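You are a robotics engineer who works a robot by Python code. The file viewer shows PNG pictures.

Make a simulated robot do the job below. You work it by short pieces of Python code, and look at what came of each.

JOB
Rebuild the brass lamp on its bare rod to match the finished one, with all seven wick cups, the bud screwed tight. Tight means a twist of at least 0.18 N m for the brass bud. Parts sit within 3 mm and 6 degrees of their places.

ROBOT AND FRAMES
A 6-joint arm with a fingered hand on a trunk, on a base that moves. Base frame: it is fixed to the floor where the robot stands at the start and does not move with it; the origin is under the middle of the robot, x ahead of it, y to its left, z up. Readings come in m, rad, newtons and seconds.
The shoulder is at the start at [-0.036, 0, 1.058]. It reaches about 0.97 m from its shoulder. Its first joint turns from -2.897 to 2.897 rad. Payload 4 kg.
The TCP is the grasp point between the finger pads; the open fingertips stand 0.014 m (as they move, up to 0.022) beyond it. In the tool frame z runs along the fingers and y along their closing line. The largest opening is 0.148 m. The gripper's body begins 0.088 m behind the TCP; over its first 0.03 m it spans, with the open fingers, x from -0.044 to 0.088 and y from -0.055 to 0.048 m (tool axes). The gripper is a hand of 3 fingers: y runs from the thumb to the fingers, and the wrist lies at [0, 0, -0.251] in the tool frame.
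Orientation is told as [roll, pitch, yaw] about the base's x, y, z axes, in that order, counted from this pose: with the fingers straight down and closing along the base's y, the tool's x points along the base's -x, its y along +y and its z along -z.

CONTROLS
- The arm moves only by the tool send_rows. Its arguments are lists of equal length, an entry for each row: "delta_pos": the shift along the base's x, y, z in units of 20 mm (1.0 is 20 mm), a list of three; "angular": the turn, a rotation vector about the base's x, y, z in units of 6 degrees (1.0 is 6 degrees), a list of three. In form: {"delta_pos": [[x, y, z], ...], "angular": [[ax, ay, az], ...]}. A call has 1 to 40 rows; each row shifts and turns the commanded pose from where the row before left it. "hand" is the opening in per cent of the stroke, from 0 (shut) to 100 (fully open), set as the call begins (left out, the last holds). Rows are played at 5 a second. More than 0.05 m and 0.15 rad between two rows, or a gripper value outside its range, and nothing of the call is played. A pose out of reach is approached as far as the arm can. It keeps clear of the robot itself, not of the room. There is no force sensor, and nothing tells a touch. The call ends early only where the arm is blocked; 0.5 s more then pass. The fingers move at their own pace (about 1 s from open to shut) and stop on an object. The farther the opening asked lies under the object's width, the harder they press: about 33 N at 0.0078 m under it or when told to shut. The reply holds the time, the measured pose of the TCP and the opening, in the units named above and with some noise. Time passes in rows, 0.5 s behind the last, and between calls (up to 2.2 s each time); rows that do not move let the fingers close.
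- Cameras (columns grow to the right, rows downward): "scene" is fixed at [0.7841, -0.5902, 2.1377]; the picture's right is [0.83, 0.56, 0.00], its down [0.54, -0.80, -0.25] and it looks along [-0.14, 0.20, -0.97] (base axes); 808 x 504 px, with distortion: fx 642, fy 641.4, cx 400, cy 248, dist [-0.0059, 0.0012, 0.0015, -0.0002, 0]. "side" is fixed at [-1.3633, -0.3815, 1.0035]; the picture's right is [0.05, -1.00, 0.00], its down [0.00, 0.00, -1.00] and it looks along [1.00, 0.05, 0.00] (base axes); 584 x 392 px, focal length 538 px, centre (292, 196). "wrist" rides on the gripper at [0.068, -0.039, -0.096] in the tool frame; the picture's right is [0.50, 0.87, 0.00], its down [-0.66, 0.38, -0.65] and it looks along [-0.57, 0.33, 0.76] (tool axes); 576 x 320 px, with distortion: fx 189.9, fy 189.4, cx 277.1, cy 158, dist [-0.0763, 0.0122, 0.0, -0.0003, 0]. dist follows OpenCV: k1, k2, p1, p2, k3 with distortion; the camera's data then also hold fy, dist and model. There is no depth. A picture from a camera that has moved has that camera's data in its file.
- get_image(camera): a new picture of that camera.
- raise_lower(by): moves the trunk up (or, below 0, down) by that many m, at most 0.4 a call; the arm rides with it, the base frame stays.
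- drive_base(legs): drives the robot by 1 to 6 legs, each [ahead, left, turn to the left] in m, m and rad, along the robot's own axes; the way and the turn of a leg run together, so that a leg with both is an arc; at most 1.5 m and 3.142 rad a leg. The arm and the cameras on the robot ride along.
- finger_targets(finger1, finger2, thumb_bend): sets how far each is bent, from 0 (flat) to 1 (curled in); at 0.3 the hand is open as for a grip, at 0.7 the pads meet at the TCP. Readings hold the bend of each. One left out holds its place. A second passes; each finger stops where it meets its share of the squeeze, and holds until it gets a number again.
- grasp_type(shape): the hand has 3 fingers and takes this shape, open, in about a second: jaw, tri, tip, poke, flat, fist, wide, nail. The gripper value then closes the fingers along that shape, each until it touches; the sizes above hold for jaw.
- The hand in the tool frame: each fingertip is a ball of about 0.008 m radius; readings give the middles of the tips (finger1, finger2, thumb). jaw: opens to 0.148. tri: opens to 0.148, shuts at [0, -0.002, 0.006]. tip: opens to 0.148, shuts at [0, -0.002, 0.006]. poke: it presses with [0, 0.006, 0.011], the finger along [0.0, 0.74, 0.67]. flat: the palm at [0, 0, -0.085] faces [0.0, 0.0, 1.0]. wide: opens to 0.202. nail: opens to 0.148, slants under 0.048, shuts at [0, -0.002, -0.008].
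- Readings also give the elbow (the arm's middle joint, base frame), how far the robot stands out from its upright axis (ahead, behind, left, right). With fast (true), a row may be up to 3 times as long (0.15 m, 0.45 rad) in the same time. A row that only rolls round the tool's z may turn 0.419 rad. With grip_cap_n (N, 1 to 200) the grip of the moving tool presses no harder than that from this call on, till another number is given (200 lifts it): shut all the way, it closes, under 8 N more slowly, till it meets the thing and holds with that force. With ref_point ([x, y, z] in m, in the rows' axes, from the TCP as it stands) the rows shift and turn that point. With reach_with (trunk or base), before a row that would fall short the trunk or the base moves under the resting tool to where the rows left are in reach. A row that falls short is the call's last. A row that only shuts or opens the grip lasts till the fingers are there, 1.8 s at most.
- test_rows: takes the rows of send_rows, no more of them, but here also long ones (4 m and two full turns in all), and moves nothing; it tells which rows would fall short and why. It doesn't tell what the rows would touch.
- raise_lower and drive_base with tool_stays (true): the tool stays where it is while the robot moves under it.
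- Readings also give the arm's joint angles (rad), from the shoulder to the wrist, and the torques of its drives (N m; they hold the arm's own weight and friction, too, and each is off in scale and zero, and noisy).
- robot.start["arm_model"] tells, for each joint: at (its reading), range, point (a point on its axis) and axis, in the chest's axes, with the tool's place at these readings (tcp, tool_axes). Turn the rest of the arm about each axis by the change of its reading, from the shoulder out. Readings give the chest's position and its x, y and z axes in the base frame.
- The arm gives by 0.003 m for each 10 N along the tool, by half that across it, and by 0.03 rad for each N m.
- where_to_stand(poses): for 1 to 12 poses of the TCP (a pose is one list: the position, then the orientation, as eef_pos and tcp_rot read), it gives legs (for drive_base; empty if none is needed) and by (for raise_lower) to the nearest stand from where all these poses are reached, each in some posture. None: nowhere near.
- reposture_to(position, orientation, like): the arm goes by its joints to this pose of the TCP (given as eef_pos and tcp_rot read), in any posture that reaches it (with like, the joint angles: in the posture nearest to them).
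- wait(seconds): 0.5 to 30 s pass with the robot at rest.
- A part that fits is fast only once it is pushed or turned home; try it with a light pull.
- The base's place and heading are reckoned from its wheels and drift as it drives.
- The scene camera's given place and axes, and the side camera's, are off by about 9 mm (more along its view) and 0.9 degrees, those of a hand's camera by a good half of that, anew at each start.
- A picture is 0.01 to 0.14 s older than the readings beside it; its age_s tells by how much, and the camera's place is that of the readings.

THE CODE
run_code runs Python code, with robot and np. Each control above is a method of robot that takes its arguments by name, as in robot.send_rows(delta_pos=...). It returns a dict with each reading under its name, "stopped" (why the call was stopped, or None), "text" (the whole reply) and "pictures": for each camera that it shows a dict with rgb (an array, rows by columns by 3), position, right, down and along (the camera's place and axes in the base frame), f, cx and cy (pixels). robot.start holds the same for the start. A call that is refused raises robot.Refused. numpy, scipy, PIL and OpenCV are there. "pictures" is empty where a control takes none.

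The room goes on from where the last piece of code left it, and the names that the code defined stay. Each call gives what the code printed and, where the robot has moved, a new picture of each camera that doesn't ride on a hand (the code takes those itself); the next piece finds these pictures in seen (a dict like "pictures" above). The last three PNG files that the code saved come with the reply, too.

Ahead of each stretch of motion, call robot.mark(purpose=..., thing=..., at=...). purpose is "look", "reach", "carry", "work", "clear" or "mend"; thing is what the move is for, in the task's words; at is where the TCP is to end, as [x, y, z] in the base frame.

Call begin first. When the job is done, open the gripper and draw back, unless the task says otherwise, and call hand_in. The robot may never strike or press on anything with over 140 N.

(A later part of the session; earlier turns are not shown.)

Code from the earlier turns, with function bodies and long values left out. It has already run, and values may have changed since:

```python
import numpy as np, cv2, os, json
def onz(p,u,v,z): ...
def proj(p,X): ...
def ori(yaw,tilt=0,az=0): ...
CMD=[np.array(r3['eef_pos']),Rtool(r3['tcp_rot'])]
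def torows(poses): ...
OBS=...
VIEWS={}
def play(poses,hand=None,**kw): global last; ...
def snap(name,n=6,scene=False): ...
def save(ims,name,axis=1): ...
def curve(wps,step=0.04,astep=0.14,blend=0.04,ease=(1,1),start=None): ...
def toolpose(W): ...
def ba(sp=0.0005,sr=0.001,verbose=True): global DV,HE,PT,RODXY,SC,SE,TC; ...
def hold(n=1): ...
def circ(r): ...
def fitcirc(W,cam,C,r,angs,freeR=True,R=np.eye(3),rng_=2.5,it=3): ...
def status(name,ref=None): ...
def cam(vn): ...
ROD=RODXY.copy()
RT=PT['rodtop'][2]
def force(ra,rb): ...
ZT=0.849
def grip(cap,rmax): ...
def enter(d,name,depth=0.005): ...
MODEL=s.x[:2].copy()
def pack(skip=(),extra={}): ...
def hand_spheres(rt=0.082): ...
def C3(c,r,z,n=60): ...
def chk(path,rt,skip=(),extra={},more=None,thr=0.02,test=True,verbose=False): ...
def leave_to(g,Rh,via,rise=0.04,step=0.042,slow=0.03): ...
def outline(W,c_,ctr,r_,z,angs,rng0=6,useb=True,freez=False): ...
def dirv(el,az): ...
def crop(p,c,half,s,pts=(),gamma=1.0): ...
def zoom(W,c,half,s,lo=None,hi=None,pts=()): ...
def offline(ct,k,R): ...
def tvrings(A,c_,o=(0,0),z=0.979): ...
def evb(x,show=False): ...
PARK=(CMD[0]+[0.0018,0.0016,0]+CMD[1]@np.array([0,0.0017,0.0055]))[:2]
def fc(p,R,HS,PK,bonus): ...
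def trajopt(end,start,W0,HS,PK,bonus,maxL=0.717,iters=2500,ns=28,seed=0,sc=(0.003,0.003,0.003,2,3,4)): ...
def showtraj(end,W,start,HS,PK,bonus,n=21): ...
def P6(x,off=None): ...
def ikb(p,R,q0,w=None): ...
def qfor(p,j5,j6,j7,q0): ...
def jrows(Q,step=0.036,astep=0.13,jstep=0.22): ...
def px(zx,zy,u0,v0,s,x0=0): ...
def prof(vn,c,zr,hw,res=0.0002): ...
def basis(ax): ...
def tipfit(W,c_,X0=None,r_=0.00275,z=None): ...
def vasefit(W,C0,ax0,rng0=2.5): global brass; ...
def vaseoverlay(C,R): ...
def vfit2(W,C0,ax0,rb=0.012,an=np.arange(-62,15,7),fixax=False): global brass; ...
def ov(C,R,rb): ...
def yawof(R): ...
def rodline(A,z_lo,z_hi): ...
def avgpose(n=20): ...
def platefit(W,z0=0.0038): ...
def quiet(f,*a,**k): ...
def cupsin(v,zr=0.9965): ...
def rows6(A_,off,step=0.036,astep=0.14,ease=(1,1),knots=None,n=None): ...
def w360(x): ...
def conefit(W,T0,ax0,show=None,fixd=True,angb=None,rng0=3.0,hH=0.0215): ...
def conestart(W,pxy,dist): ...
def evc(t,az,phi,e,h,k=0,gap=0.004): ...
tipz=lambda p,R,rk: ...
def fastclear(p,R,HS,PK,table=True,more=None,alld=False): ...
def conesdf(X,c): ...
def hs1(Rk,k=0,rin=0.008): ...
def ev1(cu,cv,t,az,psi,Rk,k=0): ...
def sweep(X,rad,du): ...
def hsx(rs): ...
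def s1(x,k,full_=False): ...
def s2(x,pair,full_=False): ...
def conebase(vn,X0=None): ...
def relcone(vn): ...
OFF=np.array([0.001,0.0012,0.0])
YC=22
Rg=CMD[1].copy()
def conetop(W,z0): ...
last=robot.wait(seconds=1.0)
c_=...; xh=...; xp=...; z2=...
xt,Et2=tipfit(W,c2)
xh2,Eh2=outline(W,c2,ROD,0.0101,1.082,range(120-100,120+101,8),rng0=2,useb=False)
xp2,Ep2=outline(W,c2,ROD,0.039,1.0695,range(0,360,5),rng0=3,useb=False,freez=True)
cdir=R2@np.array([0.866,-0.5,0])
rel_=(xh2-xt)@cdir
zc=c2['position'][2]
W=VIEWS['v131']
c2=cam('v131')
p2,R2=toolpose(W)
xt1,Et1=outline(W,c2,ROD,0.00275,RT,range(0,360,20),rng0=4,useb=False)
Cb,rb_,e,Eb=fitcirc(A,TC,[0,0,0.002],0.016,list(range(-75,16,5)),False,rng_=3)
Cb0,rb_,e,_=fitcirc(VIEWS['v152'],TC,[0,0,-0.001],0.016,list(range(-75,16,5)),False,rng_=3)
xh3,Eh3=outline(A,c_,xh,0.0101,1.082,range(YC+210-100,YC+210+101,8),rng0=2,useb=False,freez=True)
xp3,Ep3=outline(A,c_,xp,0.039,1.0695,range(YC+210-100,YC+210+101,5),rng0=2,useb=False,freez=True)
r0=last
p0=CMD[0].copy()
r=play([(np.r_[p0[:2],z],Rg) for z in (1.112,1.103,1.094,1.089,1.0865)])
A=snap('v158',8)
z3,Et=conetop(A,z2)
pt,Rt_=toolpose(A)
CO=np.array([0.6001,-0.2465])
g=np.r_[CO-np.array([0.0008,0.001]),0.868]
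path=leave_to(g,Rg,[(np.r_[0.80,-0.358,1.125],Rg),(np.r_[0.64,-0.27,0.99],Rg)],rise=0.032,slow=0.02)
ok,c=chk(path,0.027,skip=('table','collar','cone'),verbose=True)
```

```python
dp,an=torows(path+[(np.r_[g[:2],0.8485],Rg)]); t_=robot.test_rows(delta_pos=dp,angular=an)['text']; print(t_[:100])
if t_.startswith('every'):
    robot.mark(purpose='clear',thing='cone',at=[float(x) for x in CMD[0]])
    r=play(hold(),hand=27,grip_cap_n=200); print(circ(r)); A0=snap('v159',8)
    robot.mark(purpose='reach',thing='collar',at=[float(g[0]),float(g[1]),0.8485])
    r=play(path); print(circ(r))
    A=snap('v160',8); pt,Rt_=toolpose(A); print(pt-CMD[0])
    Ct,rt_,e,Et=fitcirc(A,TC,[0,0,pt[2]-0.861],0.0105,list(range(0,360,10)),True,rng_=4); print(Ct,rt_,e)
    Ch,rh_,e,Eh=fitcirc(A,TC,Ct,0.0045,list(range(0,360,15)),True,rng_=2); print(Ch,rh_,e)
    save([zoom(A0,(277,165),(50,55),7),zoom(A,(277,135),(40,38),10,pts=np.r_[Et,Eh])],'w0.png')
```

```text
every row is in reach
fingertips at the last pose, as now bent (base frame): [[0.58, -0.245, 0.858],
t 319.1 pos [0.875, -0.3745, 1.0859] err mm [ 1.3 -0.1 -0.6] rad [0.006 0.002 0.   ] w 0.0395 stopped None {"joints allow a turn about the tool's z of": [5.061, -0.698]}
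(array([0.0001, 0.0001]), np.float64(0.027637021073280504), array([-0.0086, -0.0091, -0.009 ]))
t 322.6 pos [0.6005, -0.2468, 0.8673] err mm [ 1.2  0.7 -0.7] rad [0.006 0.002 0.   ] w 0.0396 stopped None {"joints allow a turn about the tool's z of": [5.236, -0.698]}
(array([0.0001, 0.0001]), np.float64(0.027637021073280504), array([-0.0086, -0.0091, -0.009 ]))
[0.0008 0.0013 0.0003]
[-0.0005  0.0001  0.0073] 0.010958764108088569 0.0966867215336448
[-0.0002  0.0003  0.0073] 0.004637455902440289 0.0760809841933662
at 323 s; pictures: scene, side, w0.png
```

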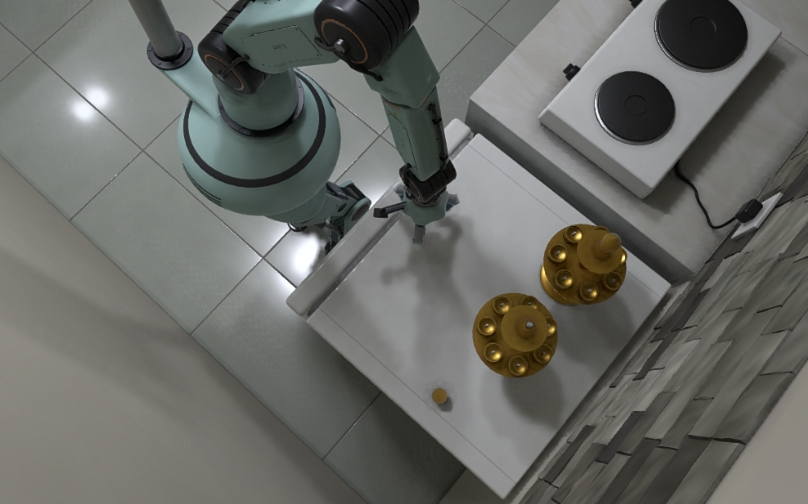

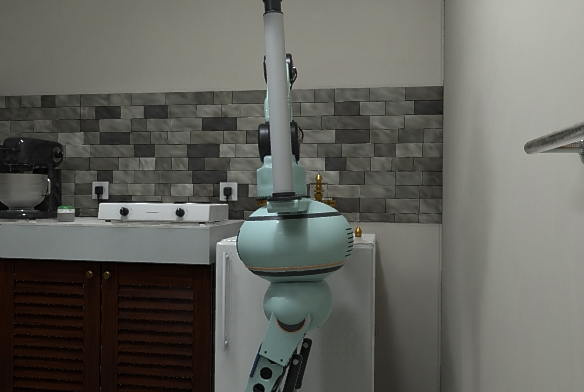

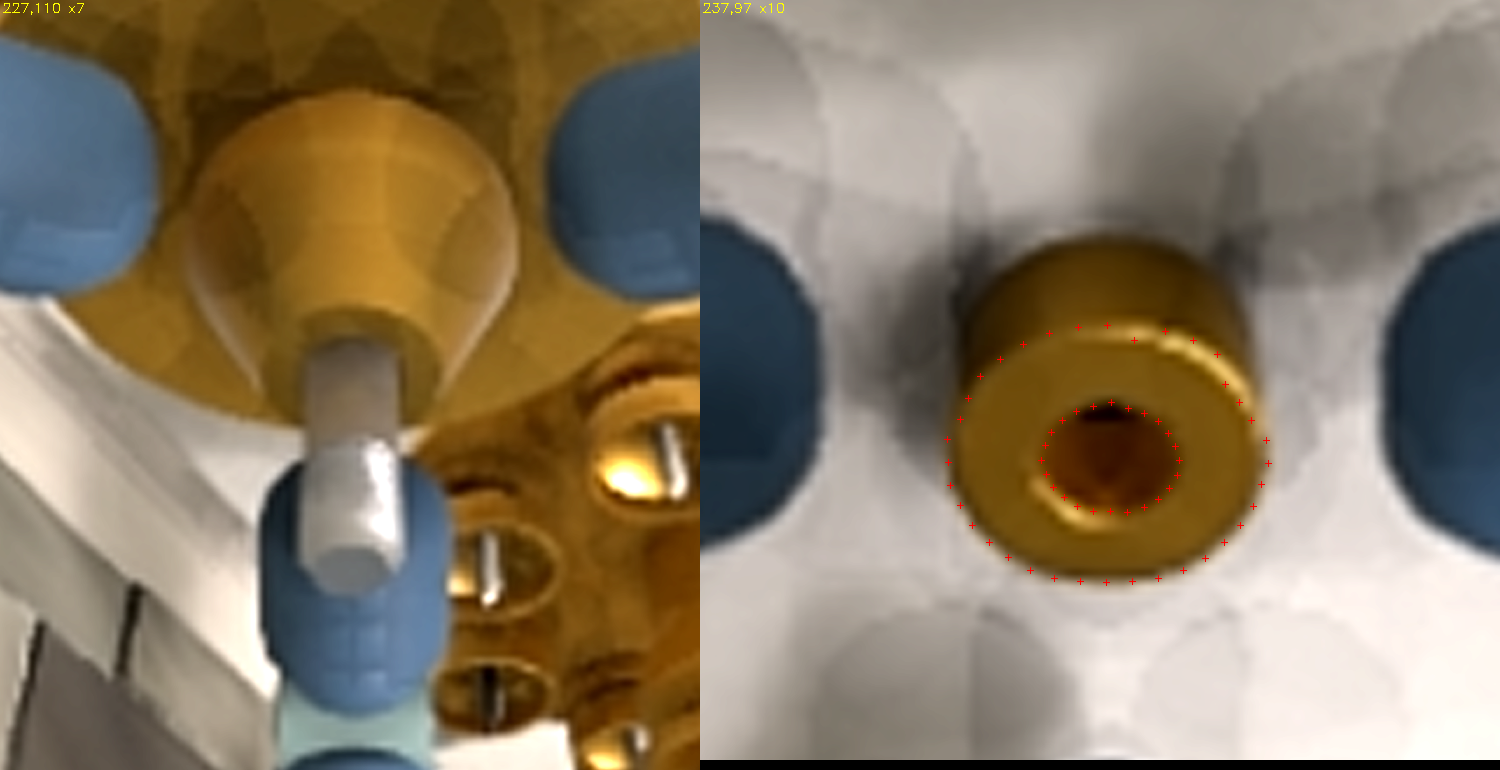

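```python
cand=[]
for vn,W in VIEWS.items():
    try: c2=cam(vn)
    except Exception: continue
    P3=np.array([np.r_[MODEL,z] for z in (1.07,1.11,1.15)]); P=proj(c2,P3); dv=P3-c2['position']; nn=(dv@c2['along'])/np.linalg.norm(dv,axis=1)
    if ((P[:,0]>5)&(P[:,0]<571)&(P[:,1]>5)&(P[:,1]<315)&(nn>0.45)).all(): cand.append((round(float(np.linalg.norm(dv[1])),3),vn,np.round(P[1]).tolist()))
cand.sort(); print(cand)
ims=[prof(vn,MODEL,(1.02,1.17),0.045,res=0.0003) for _,vn,_ in cand[:6]]
print([type(i) for i in ims],ims[0].shape); save(ims,'w.png')
```

```text
[(0.266, 'v2', [354.0, 160.0]), (0.271, 'v158', [346.0, 275.0]), (0.271, 'v159', [346.0, 274.0]), (0.272, 'v1', [150.0, 207.0]), (0.283, 'v157', [339.0, 249.0]), (0.287, 'v156', [335.0, 237.0]), (0.335, 'v7', [394.0, 219.0]), (0.343, 'v3', [348.0, 271.0])]
[<class 'numpy.ndarray'>, <class 'numpy.ndarray'>, <class 'numpy.ndarray'>, <class 'numpy.ndarray'>, <class 'numpy.ndarray'>, <class 'numpy.ndarray'>] (500, 300, 3)
at 323 s; pictures: w.png
```

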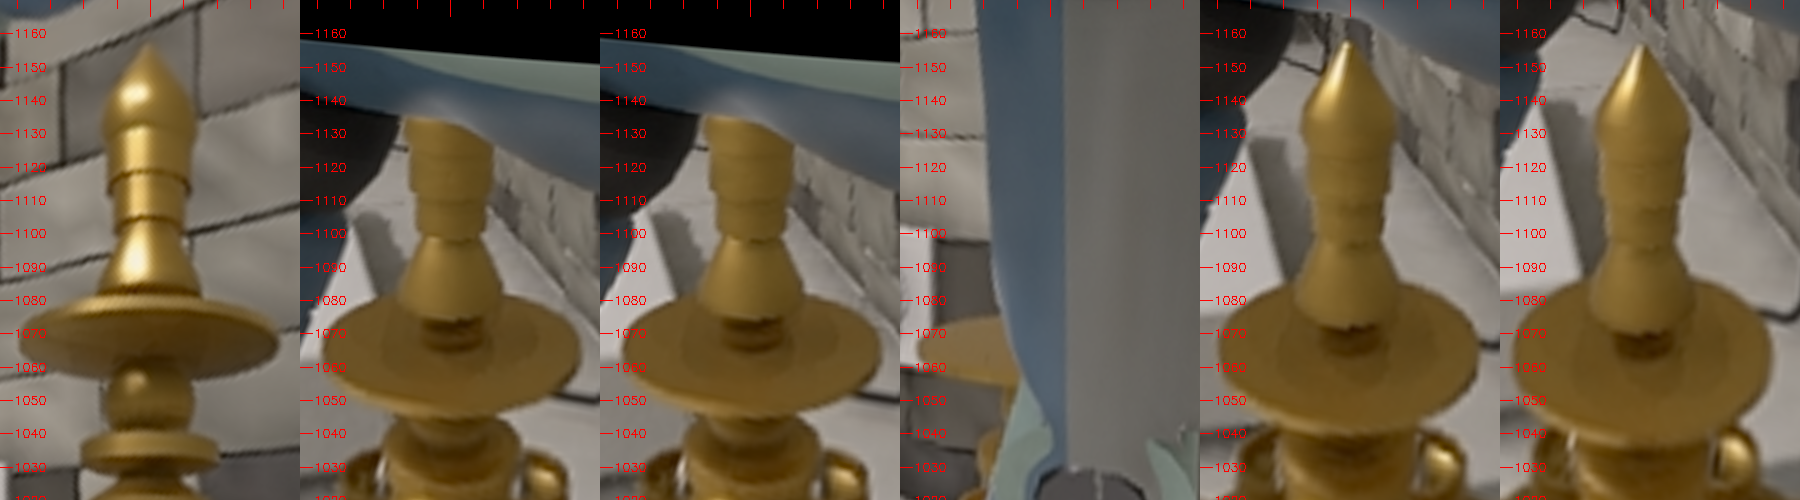

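```python
d=Rg@np.r_[Ct[:2]-np.array([-0.0004,0.0001]),0]; p1=CMD[0]+d
r0=last; r=play([(np.r_[p1[:2],z],Rg) for z in (0.860,0.853,0.8492)],hand=21); print(force(r0,r),circ(r))
ok=grip(5,0.0195); print(ok)
A=snap('v161',8); pt,Rt_=toolpose(A); print(pt-CMD[0])
Ct,rt_,e,Et=fitcirc(A,TC,[0,0,-0.0112],0.011,list(range(0,360,10)),True,rng_=3); print(Ct,rt_,e)
Ch,rh_,e,Eh=fitcirc(A,TC,Ct,0.0045,list(range(0,360,15)),True,rng_=2); print(Ch,rh_,e)
save(zoom(A,(277,150),(45,40),10,pts=np.r_[Et,Eh]),'w0.png')
```

```text
t 323.7 pos [0.6, -0.2485, 0.8493] err mm [ 0.6 -1.1  0.1] rad [ 0.004 -0.     0.   ] w 0.0288 stopped None {"joints allow a turn about the tool's z of": [5.236, -0.698]}
[0.9 0.5 4. ] (array([ 0.0003, -0.001 ]), np.float64(0.02256094080851203), array([-0.0083, -0.0064, -0.008 ]))
t 324.4 pos [0.6002, -0.2485, 0.8498] err mm [ 0.8 -1.1  0.6] rad [ 0.004 -0.     0.   ] w 0.0185 stopped None {"joints allow a turn about the tool's z of": [5.236, -0.698]}
grip [0.0004 0.0011] 0.0174 [-0.0076 -0.0082 -0.0074]
True
[0.002  0.001  0.0012]
[ 0.0001  0.0012 -0.0112] 0.01094061177359999 0.12773164316250574
[ 0.0003  0.0014 -0.0112] 0.004615449507870792 0.07888007590804019
at 324 s; pictures: scene, side, w0.png
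```

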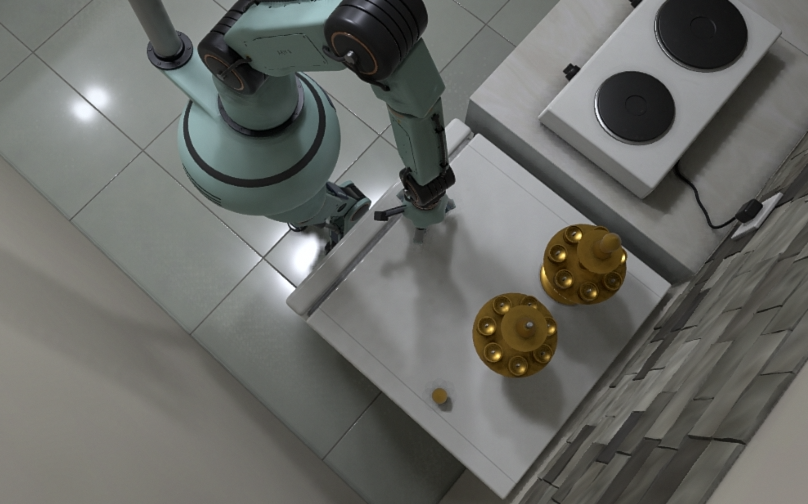

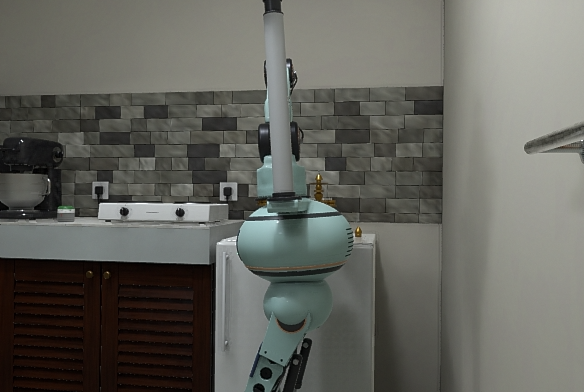

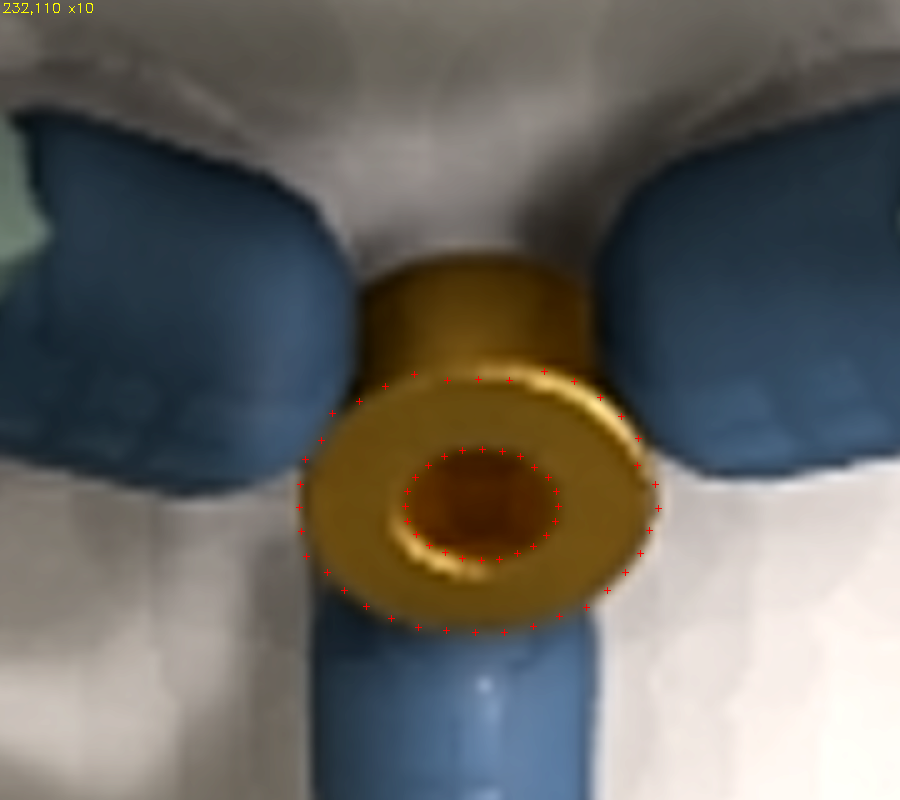

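```python
W=VIEWS['v159']; c2=cam('v159'); p2,R2=toolpose(W)
X0=onz(c2,*px(350,570,227,110,7),RT); xt,Et2=outline(W,c2,X0,0.0029,RT,range(0,360,15),rng0=1.5,useb=False); print('rod tip in cmd',np.round(xt-(p2-W['cmd'][0]),4),np.round((xt-p2)@R2*1e3,1))
OBS.pop('collar',None)
hb=np.array([0.0001,0.0011,0.0008]); RC22=np.array([0.8742,-0.3740]); tgt=np.r_[RC22,RT+0.006]-Rg@hb; p0=CMD[0].copy()
pre=[(p0+[0,0,z],Rg) for z in (0.005,0.013,0.026)]
path=pre+curve([(p0+[0,0,0.07],Rg),(np.r_[0.69,-0.29,1.05],Rg),(np.r_[0.81,-0.35,tgt[2]+0.018],Rg),(tgt+[0,0,0.014],Rg)],step=0.036,blend=[0.03,0.06,0.04],start=pre[-1],ease=(0,0))+[(tgt+[0,0,z],Rg) for z in (0.006,0.002,0)]
ok,c=chk(path,0.0175,skip=('table',),more=np.array([[0,0,-0.005,0.0125]]))
robot.mark(purpose='carry',thing='collar',at=[float(tgt[0]),float(tgt[1]),1.1045])
r=play(path[:3]); A=snap('v162',4); Ct2,rt_,e,Et=fitcirc(A,TC,Ct,0.011,list(range(0,360,10)),True,rng_=3); print(Ct2,rt_,e,circ(r))
if ok and np.linalg.norm(Ct2-Ct)<0.002:
    r=play(path[3:]); A=status('v163'); Ct2,rt_,e,Et=fitcirc(A,TC,Ct,0.011,list(range(0,360,10)),True,rng_=3); print(Ct2,rt_,e)
    c_=cam('v163'); pt,Rt_=toolpose(A)
    xp,Ep=outline(A,c_,ROD,0.039,1.0695,range(YC+210-100,YC+210+101,5),rng0=3,useb=False)
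    xh,Eh=outline(A,c_,ROD,0.016,1.083,range(YC+210-80,YC+210+81,8),rng0=2,useb=False)
    print(pt,'h',pt+Rt_@hb,'v156 had h-plate (2.1,0.8) and needed (-0.8,-1.0)')
save(zoom(A,(277,130),(70,60),8,pts=np.r_[Et,Ep,Eh]),'w0.png')
```

```text
ctr off [0.1 0.1 0. ] res 0.08
rod tip in cmd [ 0.8756 -0.373   1.1207] [ -2.3   0.7 -34.2]
rows 19 clear {'rod': (-0.5, 18), 'cone': (10.5, 18)} L 0.699 j7 [-2.27 -2.12] j6min 0.22 dq 0.26
every row is in reach
t 325.4 pos [0.5994, -0.2475, 0.8761] err mm [ 0.  -0.1  0.9] rad [ 0.004 -0.     0.   ] w 0.0183 stopped None {"joints allow a turn about the tool's z of": [5.236, -0.698]}
[-0.0004  0.001  -0.0112] 0.010856728420878193 0.20516880044185204 (array([0.0011, 0.0002]), np.float64(0.01661835417822967), array([-0.0083, -0.0079, -0.0074]))
t 329.0 pos [0.8754, -0.3751, 1.127] err mm [ 0.7 -0.1 -0.5] rad [ 0.004 -0.     0.   ] w 0.0184 stopped None {"joints allow a turn about the tool's z of": [5.061, -0.698]}
fk-cmd [-0.2 -0.  -1.1] tq [1.8, -26.05, 0.45, -6.96, 0.05, -0.11, 0.22] circ (array([0.0006, 0.0009]), np.float64(0.017248179300055542), array([-0.0082, -0.0082, -0.0074]))
[-0.0005  0.0011 -0.0112] 0.010904085371690086 0.1913952199725953
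ctr off [-0.5 -0.9 -0. ] res 0.28
ctr off [-0.2 -1.4  0. ] res 0.09
[ 0.8757 -0.3752  1.1293] h [ 0.8752 -0.3743  1.1285] v156 had h-plate (2.1,0.8) and needed (-0.8,-1.0)
at 329 s; pictures: scene, side, w0.png
```

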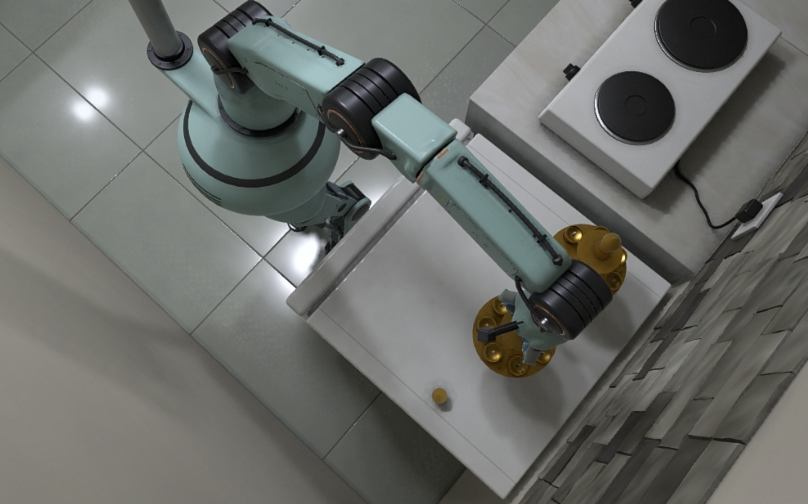

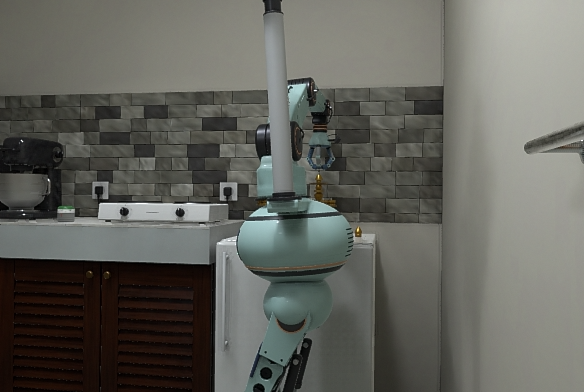

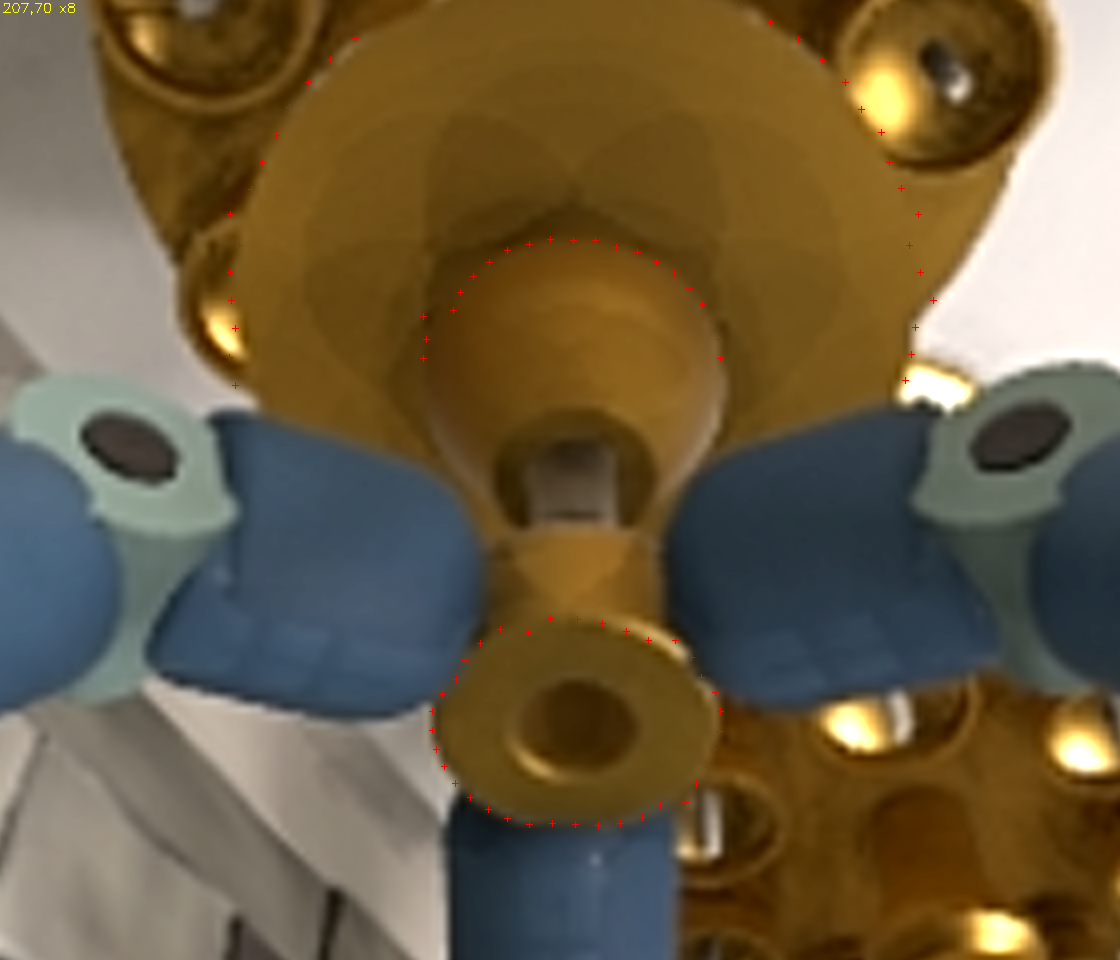

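```python
ok,A,F=enter(np.array([0.0005,0.0001,0.0055]),'v164',depth=0.006); print(ok)
Ct3,rt_,e,Et=fitcirc(A,TC,Ct2,0.011,list(range(0,360,10)),True,rng_=3); print(Ct3,rt_,e); A0=A
if ok and np.linalg.norm(Ct3-Ct2)<0.0012:
    r0=last; p0=CMD[0].copy()
    r=play([(np.r_[p0[:2],z],Rg) for z in (1.111,1.1065,1.1045)]); print(force(r0,r),circ(r))
    A=snap('v165',8); pt,Rt_=toolpose(A); print(pt-CMD[0])
save([zoom(A0,(277,150),(45,45),8),zoom(A,(277,150),(45,45),8)],'w0.png')
```

```text
t 330.1 pos [0.8763, -0.3744, 1.1155] err mm [ 1.1  0.5 -0.5] rad [0.006 0.002 0.   ] w 0.0185 stopped None {"joints allow a turn about the tool's z of": [5.061, -0.698]}
fk-cmd [ 1.2  0.8 -0.5] tq [2.38, -26.31, 0.48, -6.93, -0.11, -0.18, 0.2] circ (array([-0.0002,  0.0003]), np.float64(0.016623372465844798), array([-0.0089, -0.0083, -0.0074]))
z lag mm -0.5 force [-0.1  0.7 -0.2]
True
[-0.0008  0.0008 -0.0112] 0.011062232887751867 0.1715243829738464
t 331.0 pos [0.8763, -0.3748, 1.1054] err mm [1.1 0.1 0.9] rad [0.004 0.001 0.   ] w 0.0185 stopped None {"joints allow a turn about the tool's z of": [5.061, -0.698]}
[0.3 1.3 0.7] (array([-0.0003,  0.0004]), np.float64(0.01673129156971188), array([-0.0089, -0.009 , -0.0074]))
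[0.0011 0.0005 0.0007]
at 331 s; pictures: scene, side, w0.png
```

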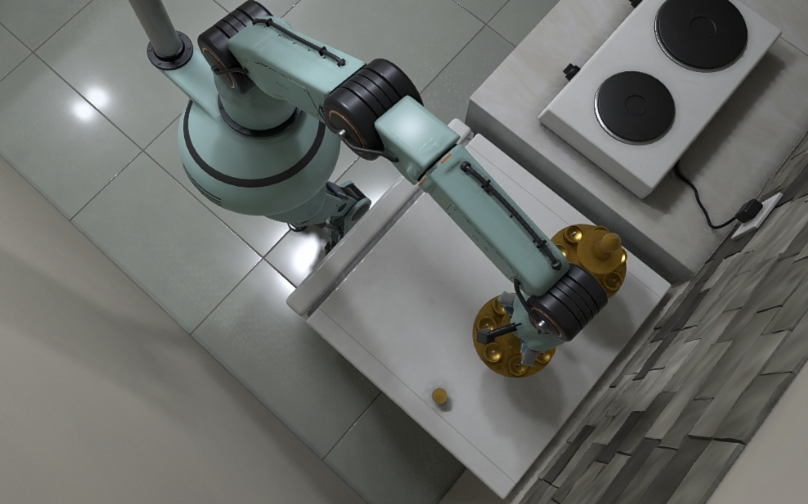

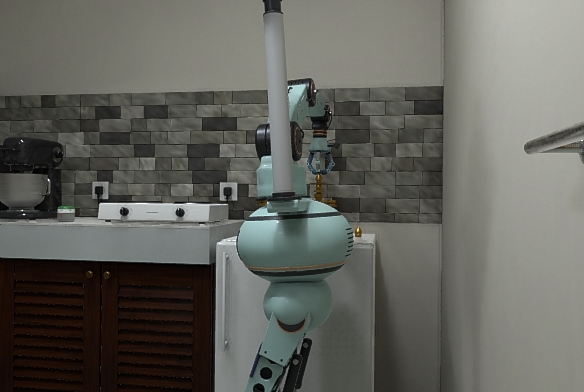

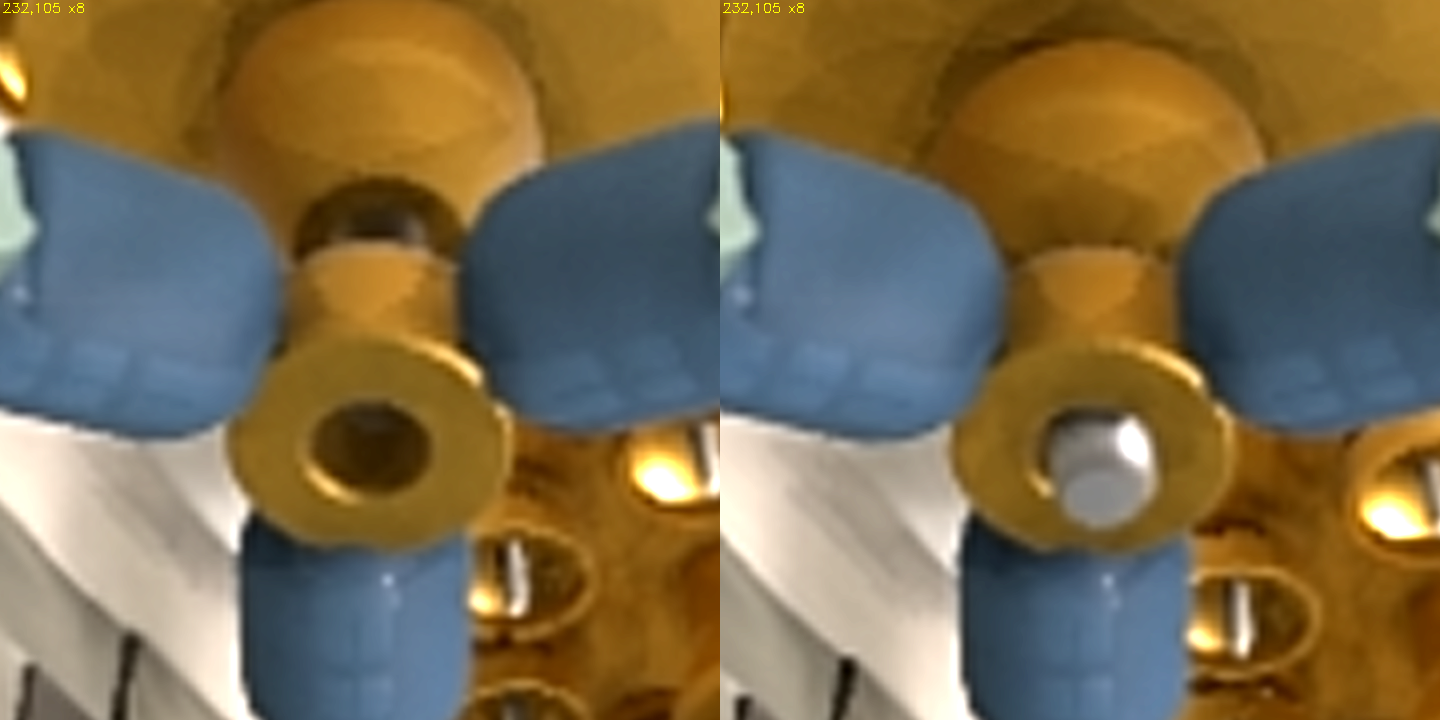

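```python
print({k:round(float(v)*1e3,1) for k,v in fastclear(CMD[0]+OFF,Rg,hand_spheres(0.082),pack(()),alld=True)[0].items() if v<0.04})
robot.mark(purpose='clear',thing='collar',at=[float(x) for x in CMD[0]])
last=robot.grasp_type(shape='tri'); print(last['fingertips'])
A=snap('v166',12); pt,Rt_=toolpose(A); print(pt-CMD[0])
Cc,rc_,e,Ec=fitcirc(A,TC,[-0.0008,0.0008,-0.0095],0.011,list(range(0,360,10)),True,rng_=3); print('collar top',Cc,rc_,e)
q_=proj(TC,[-0.0008,0.0012,-0.016])[0]; Cr,rr_,e,Er=fitcirc(A,TC,[-0.0008,0.0012,-0.016],0.0029,list(range(0,360,15)),True,rng_=2); print('rod tip',Cr,rr_,e)
cd=np.array([0.866,-0.5,0])
def zif(C_,rad): return C_[2]+(C_@cd-rad)/(0.0759-C_@cd)*(C_[2]+0.0994)
for rad in (-0.0015,-0.001,-0.0005): print(rad,'collar z',pt[2]-zif(Cc,rad),'rod z',pt[2]-zif(Cr,rad))
save(zoom(A,(277,145),(50,50),9,pts=np.r_[Ec,Er]),'w0.png')
OBS['collar']=(ROD.copy(),0.011,1.102,1.1145)
print(PARK,OBS['bud'])
ims=[]
for vn in ('v116','v122','v129'):
    c2=cam(vn); x,E=outline(VIEWS[vn],c2,PARK,0.0145,0.870,range(0,360,10),rng0=3,useb=True); ims.append(zoom(VIEWS[vn],proj(c2,np.r_[PARK[:2],0.87])[0],(16,16),10,pts=E))
save(ims,'w.png')
```

```text
{}
[[0.0695, 0.0399, 0.0071], [-0.0704, 0.0398, 0.0067], [-0.0004, -0.0785, 0.0067]]
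[ 0.0013 -0.0008  0.0009]
collar top [ 0.0007  0.0016 -0.0095] 0.010552035609221667 0.2212685906393831
rod tip [-0.0006  0.0022 -0.016 ] 0.0039002282294434785 0.13239105707421248
-0.0015 collar z 1.1133273282612304 rod z 1.121533539026253
-0.001 collar z 1.1139180674152906 rod z 1.122071266482865
-0.0005 collar z 1.1145088065693511 rod z 1.122608993939477
[ 0.8238 -0.5329] (array([ 0.8238, -0.5329]), 0.0147, 0.8485, 0.8935)
ctr off [ 6.5  0.3 -0. ] res 1.1
ctr off [-0.6  0.7 -0. ] res 1.63
ctr off [ 1.1  0.8 -0. ] res 1.21
at 332 s; pictures: scene, side, w0.png, w.png
```

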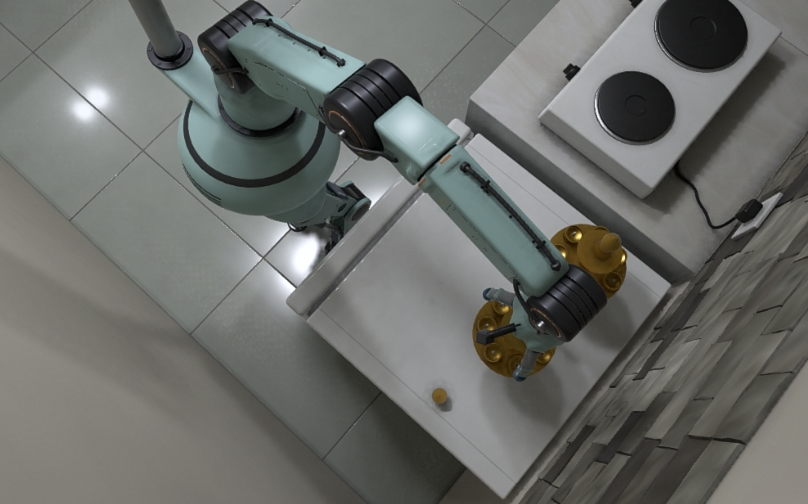

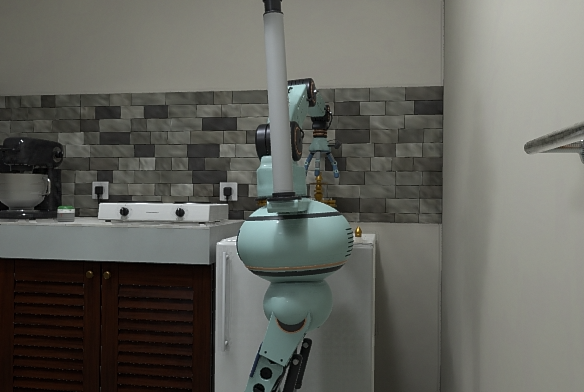

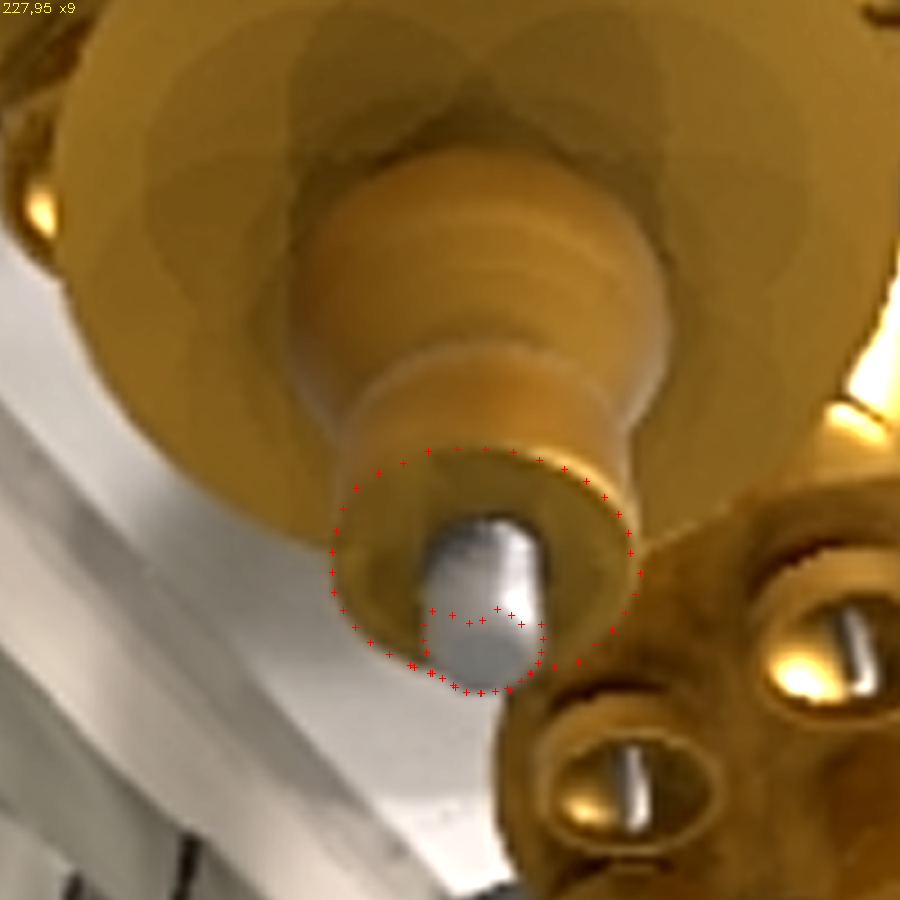

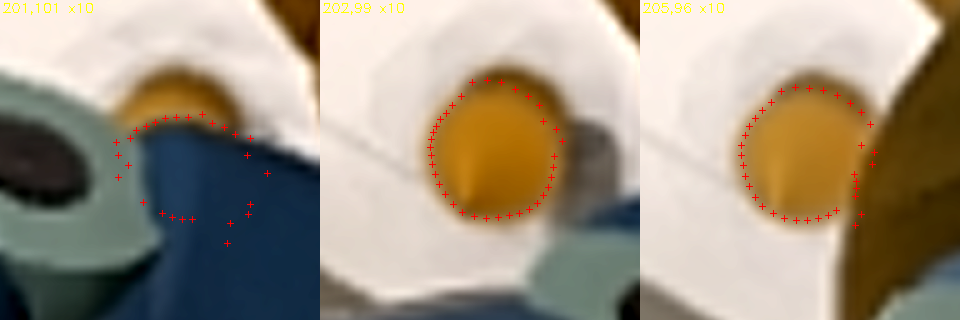

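```python
YB=32; Rb_=ori(YB); g=np.r_[PARK[:2]-np.array([0.001,0.0005]),0.885]
path=leave_to(g,Rb_,[(np.r_[0.852,-0.45,1.135],ori(26)),(np.r_[0.825,-0.53,1.04],Rb_)],rise=0.045,slow=0.025)
ok,c=chk(path,0.03,skip=('table','bud','cone','collar'),verbose=True)
ok2,c2=chk(path[:5],0.082,skip=('table',),test=False); ok3,c3=chk(path[:7],0.055,skip=('table',),test=False)
if ok and min(c,c2,c3)>0.006:
    robot.mark(purpose='reach',thing='bud',at=[float(g[0]),float(g[1]),0.865])
    r=play(path,hand=29,grip_cap_n=200); print(circ(r),r['joint angles'])
    A=snap('v167',8); pt,Rt_=toolpose(A); print(pt-CMD[0])
    save(zoom(A,(277,135),(50,50),9,pts=np.r_[proj(TC,C3([0,0],0.012,pt[2]-ZT,24)),proj(TC,C3([0,0],0.0145,pt[2]-ZT-0.021,24)),proj(TC,[0,0,pt[2]-ZT-0.0435])]),'w0.png')
```

```text
0 [ 0.875 -0.375  1.112] [ 1.62  0.89  0.83  0.07  1.43 -2.18] rod 0.0158
1 [ 0.875 -0.375  1.133] [ 1.63  0.89  0.77  0.07  1.49 -2.18] rod 0.0167
2 [ 0.864 -0.41   1.143] [ 1.68  0.88  0.76  0.07  1.5  -2.27] rod 0.0112
3 [ 0.852 -0.448  1.129] [ 1.74  0.88  0.81  0.07  1.46 -2.37] rod 0.0297
4 [ 0.843 -0.478  1.102] [ 1.79  0.89  0.88  0.07  1.39 -2.46] sdisc 0.0395
5 [ 0.834 -0.504  1.07 ] [ 1.83  0.92  0.93  0.07  1.32 -2.53] sdisc 0.0458
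6 [ 0.827 -0.525  1.035] [ 1.85  0.95  0.97  0.07  1.24 -2.6 ] s6 0.0559
7 [ 0.824 -0.531  0.994] [ 1.86  0.99  1.01  0.07  1.16 -2.62] s6 0.0399
8 [ 0.823 -0.533  0.952] [ 1.86  1.04  1.03  0.08  1.09 -2.62] tray 0.029
9 [ 0.823 -0.533  0.931] [ 1.86  1.07  1.04  0.08  1.05 -2.62] tray 0.0266
10 [ 0.823 -0.533  0.91 ] [ 1.86  1.1   1.04  0.08  1.02 -2.62] tray 0.0295
11 [ 0.823 -0.533  0.899] [ 1.85  1.12  1.04  0.08  1.   -2.62] tray 0.0337
12 [ 0.823 -0.533  0.89 ] [ 1.85  1.13  1.04  0.08  0.99 -2.62] table 0.027
13 [ 0.823 -0.533  0.885] [ 1.85  1.14  1.04  0.08  0.98 -2.62] table 0.022
rows 14 clear {'rod': (6.5, 2), 'sdisch': (18.0, 0)} L 0.6972 j7 [-2.62 -2.18] j6min 0.98 dq 0.1
every row is in reach
rows 5 clear {'rod': (11.4, 3), 'sdisc': (17.2, 4), 'cone': (4.2, 4), 'collar': (4.8, 4)} L 0.6972 j7 [-2.46 -2.18] j6min 1.39 dq 0.1
rows 7 clear {'rod': (8.6, 3), 'cone': (16.2, 4), 'collar': (8.6, 3)} L 0.6972 j7 [-2.6  -2.18] j6min 1.24 dq 0.1
at 332 s; pictures: scene, side
```

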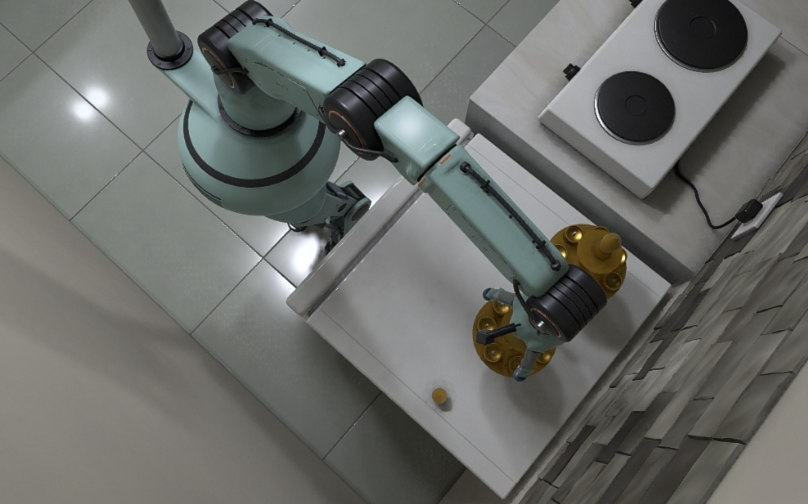

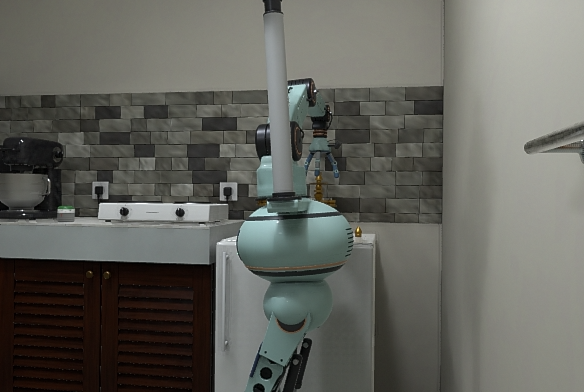

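```python
path=leave_to(g,Rb_,[(np.r_[0.848,-0.46,1.15],ori(26)),(np.r_[0.825,-0.53,1.05],Rb_)],rise=0.056,slow=0.025)
ok,c=chk(path,0.03,skip=('table','bud','cone','collar'))
ok2,c2=chk(path[:5],0.082,skip=('table',),test=False); ok3,c3=chk(path[:7],0.055,skip=('table',),test=False)
if ok and min(c,c2,c3)>0.008:
    robot.mark(purpose='reach',thing='bud',at=[float(g[0]),float(g[1]),0.865])
    r=play(path,hand=29,grip_cap_n=200); print(circ(r),r['joint angles'])
    A=snap('v167',8); pt,Rt_=toolpose(A); print(pt-CMD[0])
    save(zoom(A,(277,135),(50,50),9,pts=np.r_[proj(TC,C3([0,0],0.012,pt[2]-ZT,24)),proj(TC,C3([0,0],0.0145,pt[2]-ZT-0.021,24)),proj(TC,[0,0,pt[2]-ZT-0.0435])]),'w0.png')
```

```text
rows 15 clear {'rod': (14.0, 2), 'sdisch': (18.0, 0)} L 0.7022 j7 [-2.62 -2.18] j6min 0.98 dq 0.09
every row is in reach
rows 5 clear {'rod': (16.7, 4), 'cone': (20.0, 4), 'collar': (14.8, 4)} L 0.7022 j7 [-2.42 -2.18] j6min 1.43 dq 0.09
rows 7 clear {} L 0.7022 j7 [-2.57 -2.18] j6min 1.32 dq 0.09
t 335.4 pos [0.8241, -0.5333, 0.8854] err mm [1.3 0.1 0.4] rad [-0.003 -0.002 -0.001] w 0.0423 stopped None {"joints allow a turn about the tool's z of": [5.585, -0.349]}
(array([ 0.0003, -0.0007]), np.float64(0.029388353679353583), array([0.0061, 0.0065, 0.0061])) [1.852, 1.143, 0.0, 1.031, 0.082, 0.988, -2.621]
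[0.0009 0.0007 0.0011]
at 335 s; pictures: scene, side, w0.png
```

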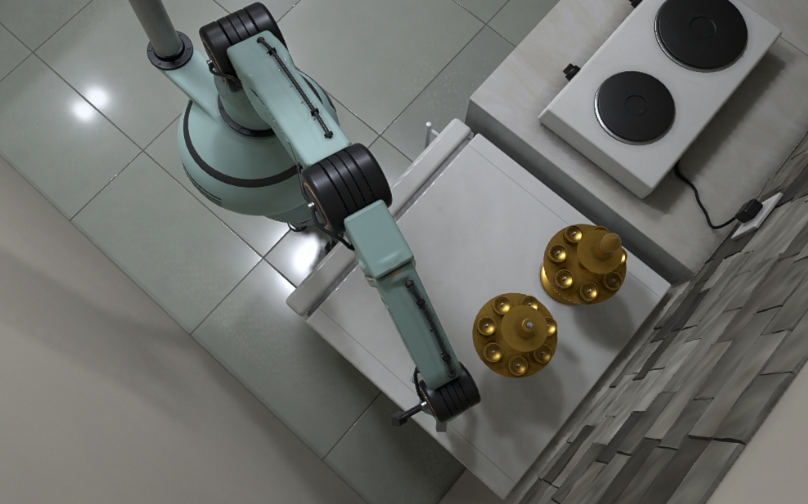

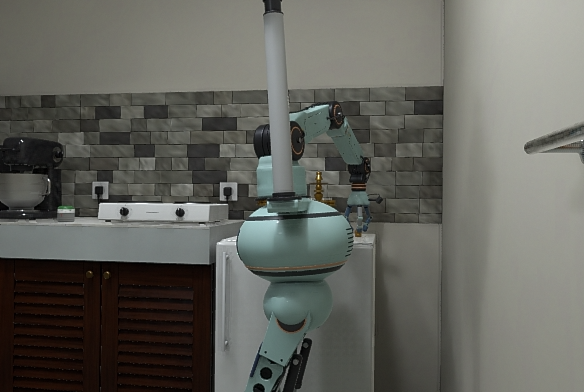

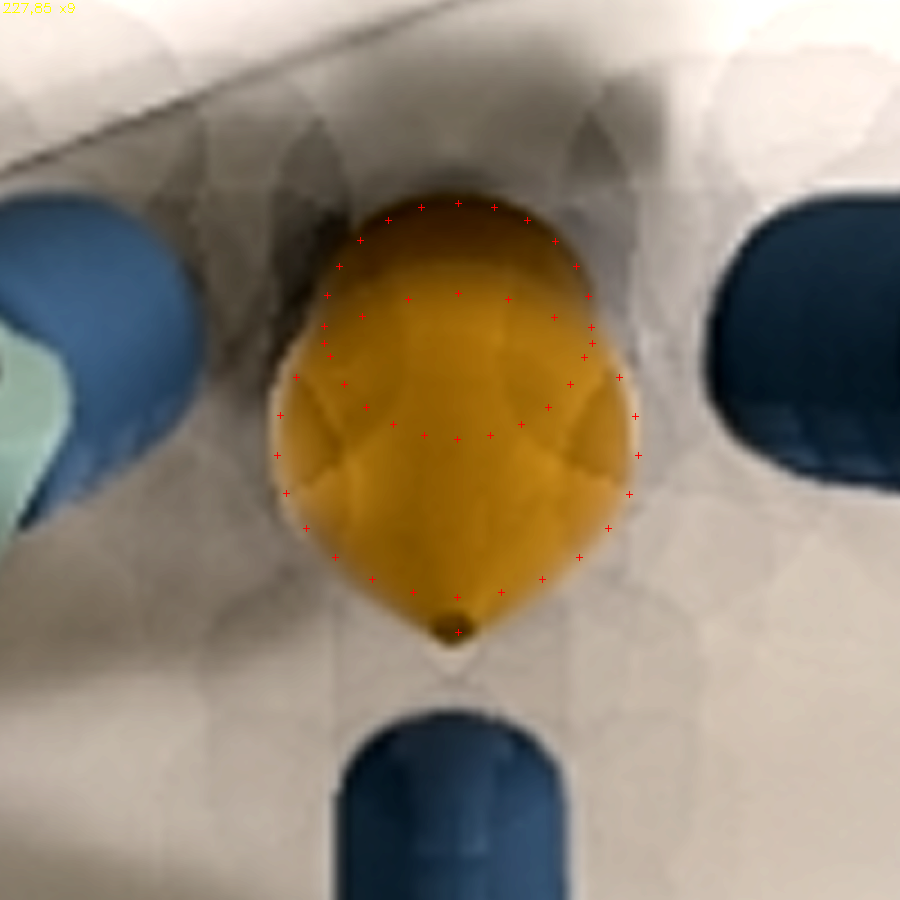

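```python
def budfit(W,zb,show=False):
    "foot ring (near arc), bulge sides and the little flat at the tip, in the tool frame; zb: depth of the foot"
    g=W['avg'].astype(np.float32).mean(2); q0=proj(TC,[0,0,zb-0.0435])[0]; u0,v0=int(round(q0[0])),int(round(q0[1]))
    Ct_,rt_,e,Et=fitcirc(W,TC,[0,0,zb-0.0435],0.0014,list(range(0,360,20)),False,rng_=2.2)
    Cf,rf,e2,Ef=fitcirc(W,TC,[0,0,zb],0.0122,list(range(-85,26,6)),False,rng_=3)
    cd=np.array([0.866,-0.5,0]); rt=np.array([0.5,0.866,0])
    print('tip radial/lateral',np.round([Ct_@cd*1e3,Ct_@rt*1e3],2),round(e,2),'foot',np.round([Cf@cd*1e3,Cf@rt*1e3],2),round(e2,2)); return Ct_,Cf,np.r_[Et,Ef]
Ct,Cf,E=budfit(A,0.8855-ZT)
d=Rb_@np.r_[(Ct[:2]+Cf[:2])/2-np.array([-0.0003,0.0002]),0]; print(d); p1=CMD[0]+d
r0=last; r=play([(np.r_[p1[:2],z],Rb_) for z in (0.877,0.869,0.8648)],hand=25); print(force(r0,r),circ(r))
ok=grip(10,0.0205); print(ok)
A=snap('v168',8); pt,Rt_=toolpose(A); print(pt-CMD[0]); Ct,Cf,E2=budfit(A,0.016)
save([zoom(VIEWS['v167'],(277,135),(40,45),8,pts=E),zoom(A,(277,150),(40,45),8,pts=E2)],'w0.png')
```

```text
tip radial/lateral [ 0.71 -0.38] 0.05 foot [ 1.05 -0.22] 0.05
[-0.0003 -0.0012  0.    ]
t 336.5 pos [0.823, -0.534, 0.8666] err mm [0.5 0.6 1.8] rad [-0.001 -0.001 -0.001] w 0.0381 stopped None {"joints allow a turn about the tool's z of": [5.585, -0.349]}
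[-0.3 -0.2 -1.2] (array([-0.0001,  0.0011]), np.float64(0.028173906911750188), array([0.0064, 0.0065, 0.006 ]))
t 337.6 pos [0.8235, -0.5338, 0.8645] err mm [ 1.   0.8 -0.3] rad [-0.001 -0.001 -0.001] w 0.0216 stopped None {"joints allow a turn about the tool's z of": [5.585, -0.349]}
grip [ 0.0004 -0.0004] 0.0182 [0.0064 0.0064 0.0053]
True
[0.0029 0.0013 0.0007]
tip radial/lateral [ 0.35 -0.41] 0.08 foot [ 0.34 -0.35] 0.12
at 338 s; pictures: scene, side, w0.png
```

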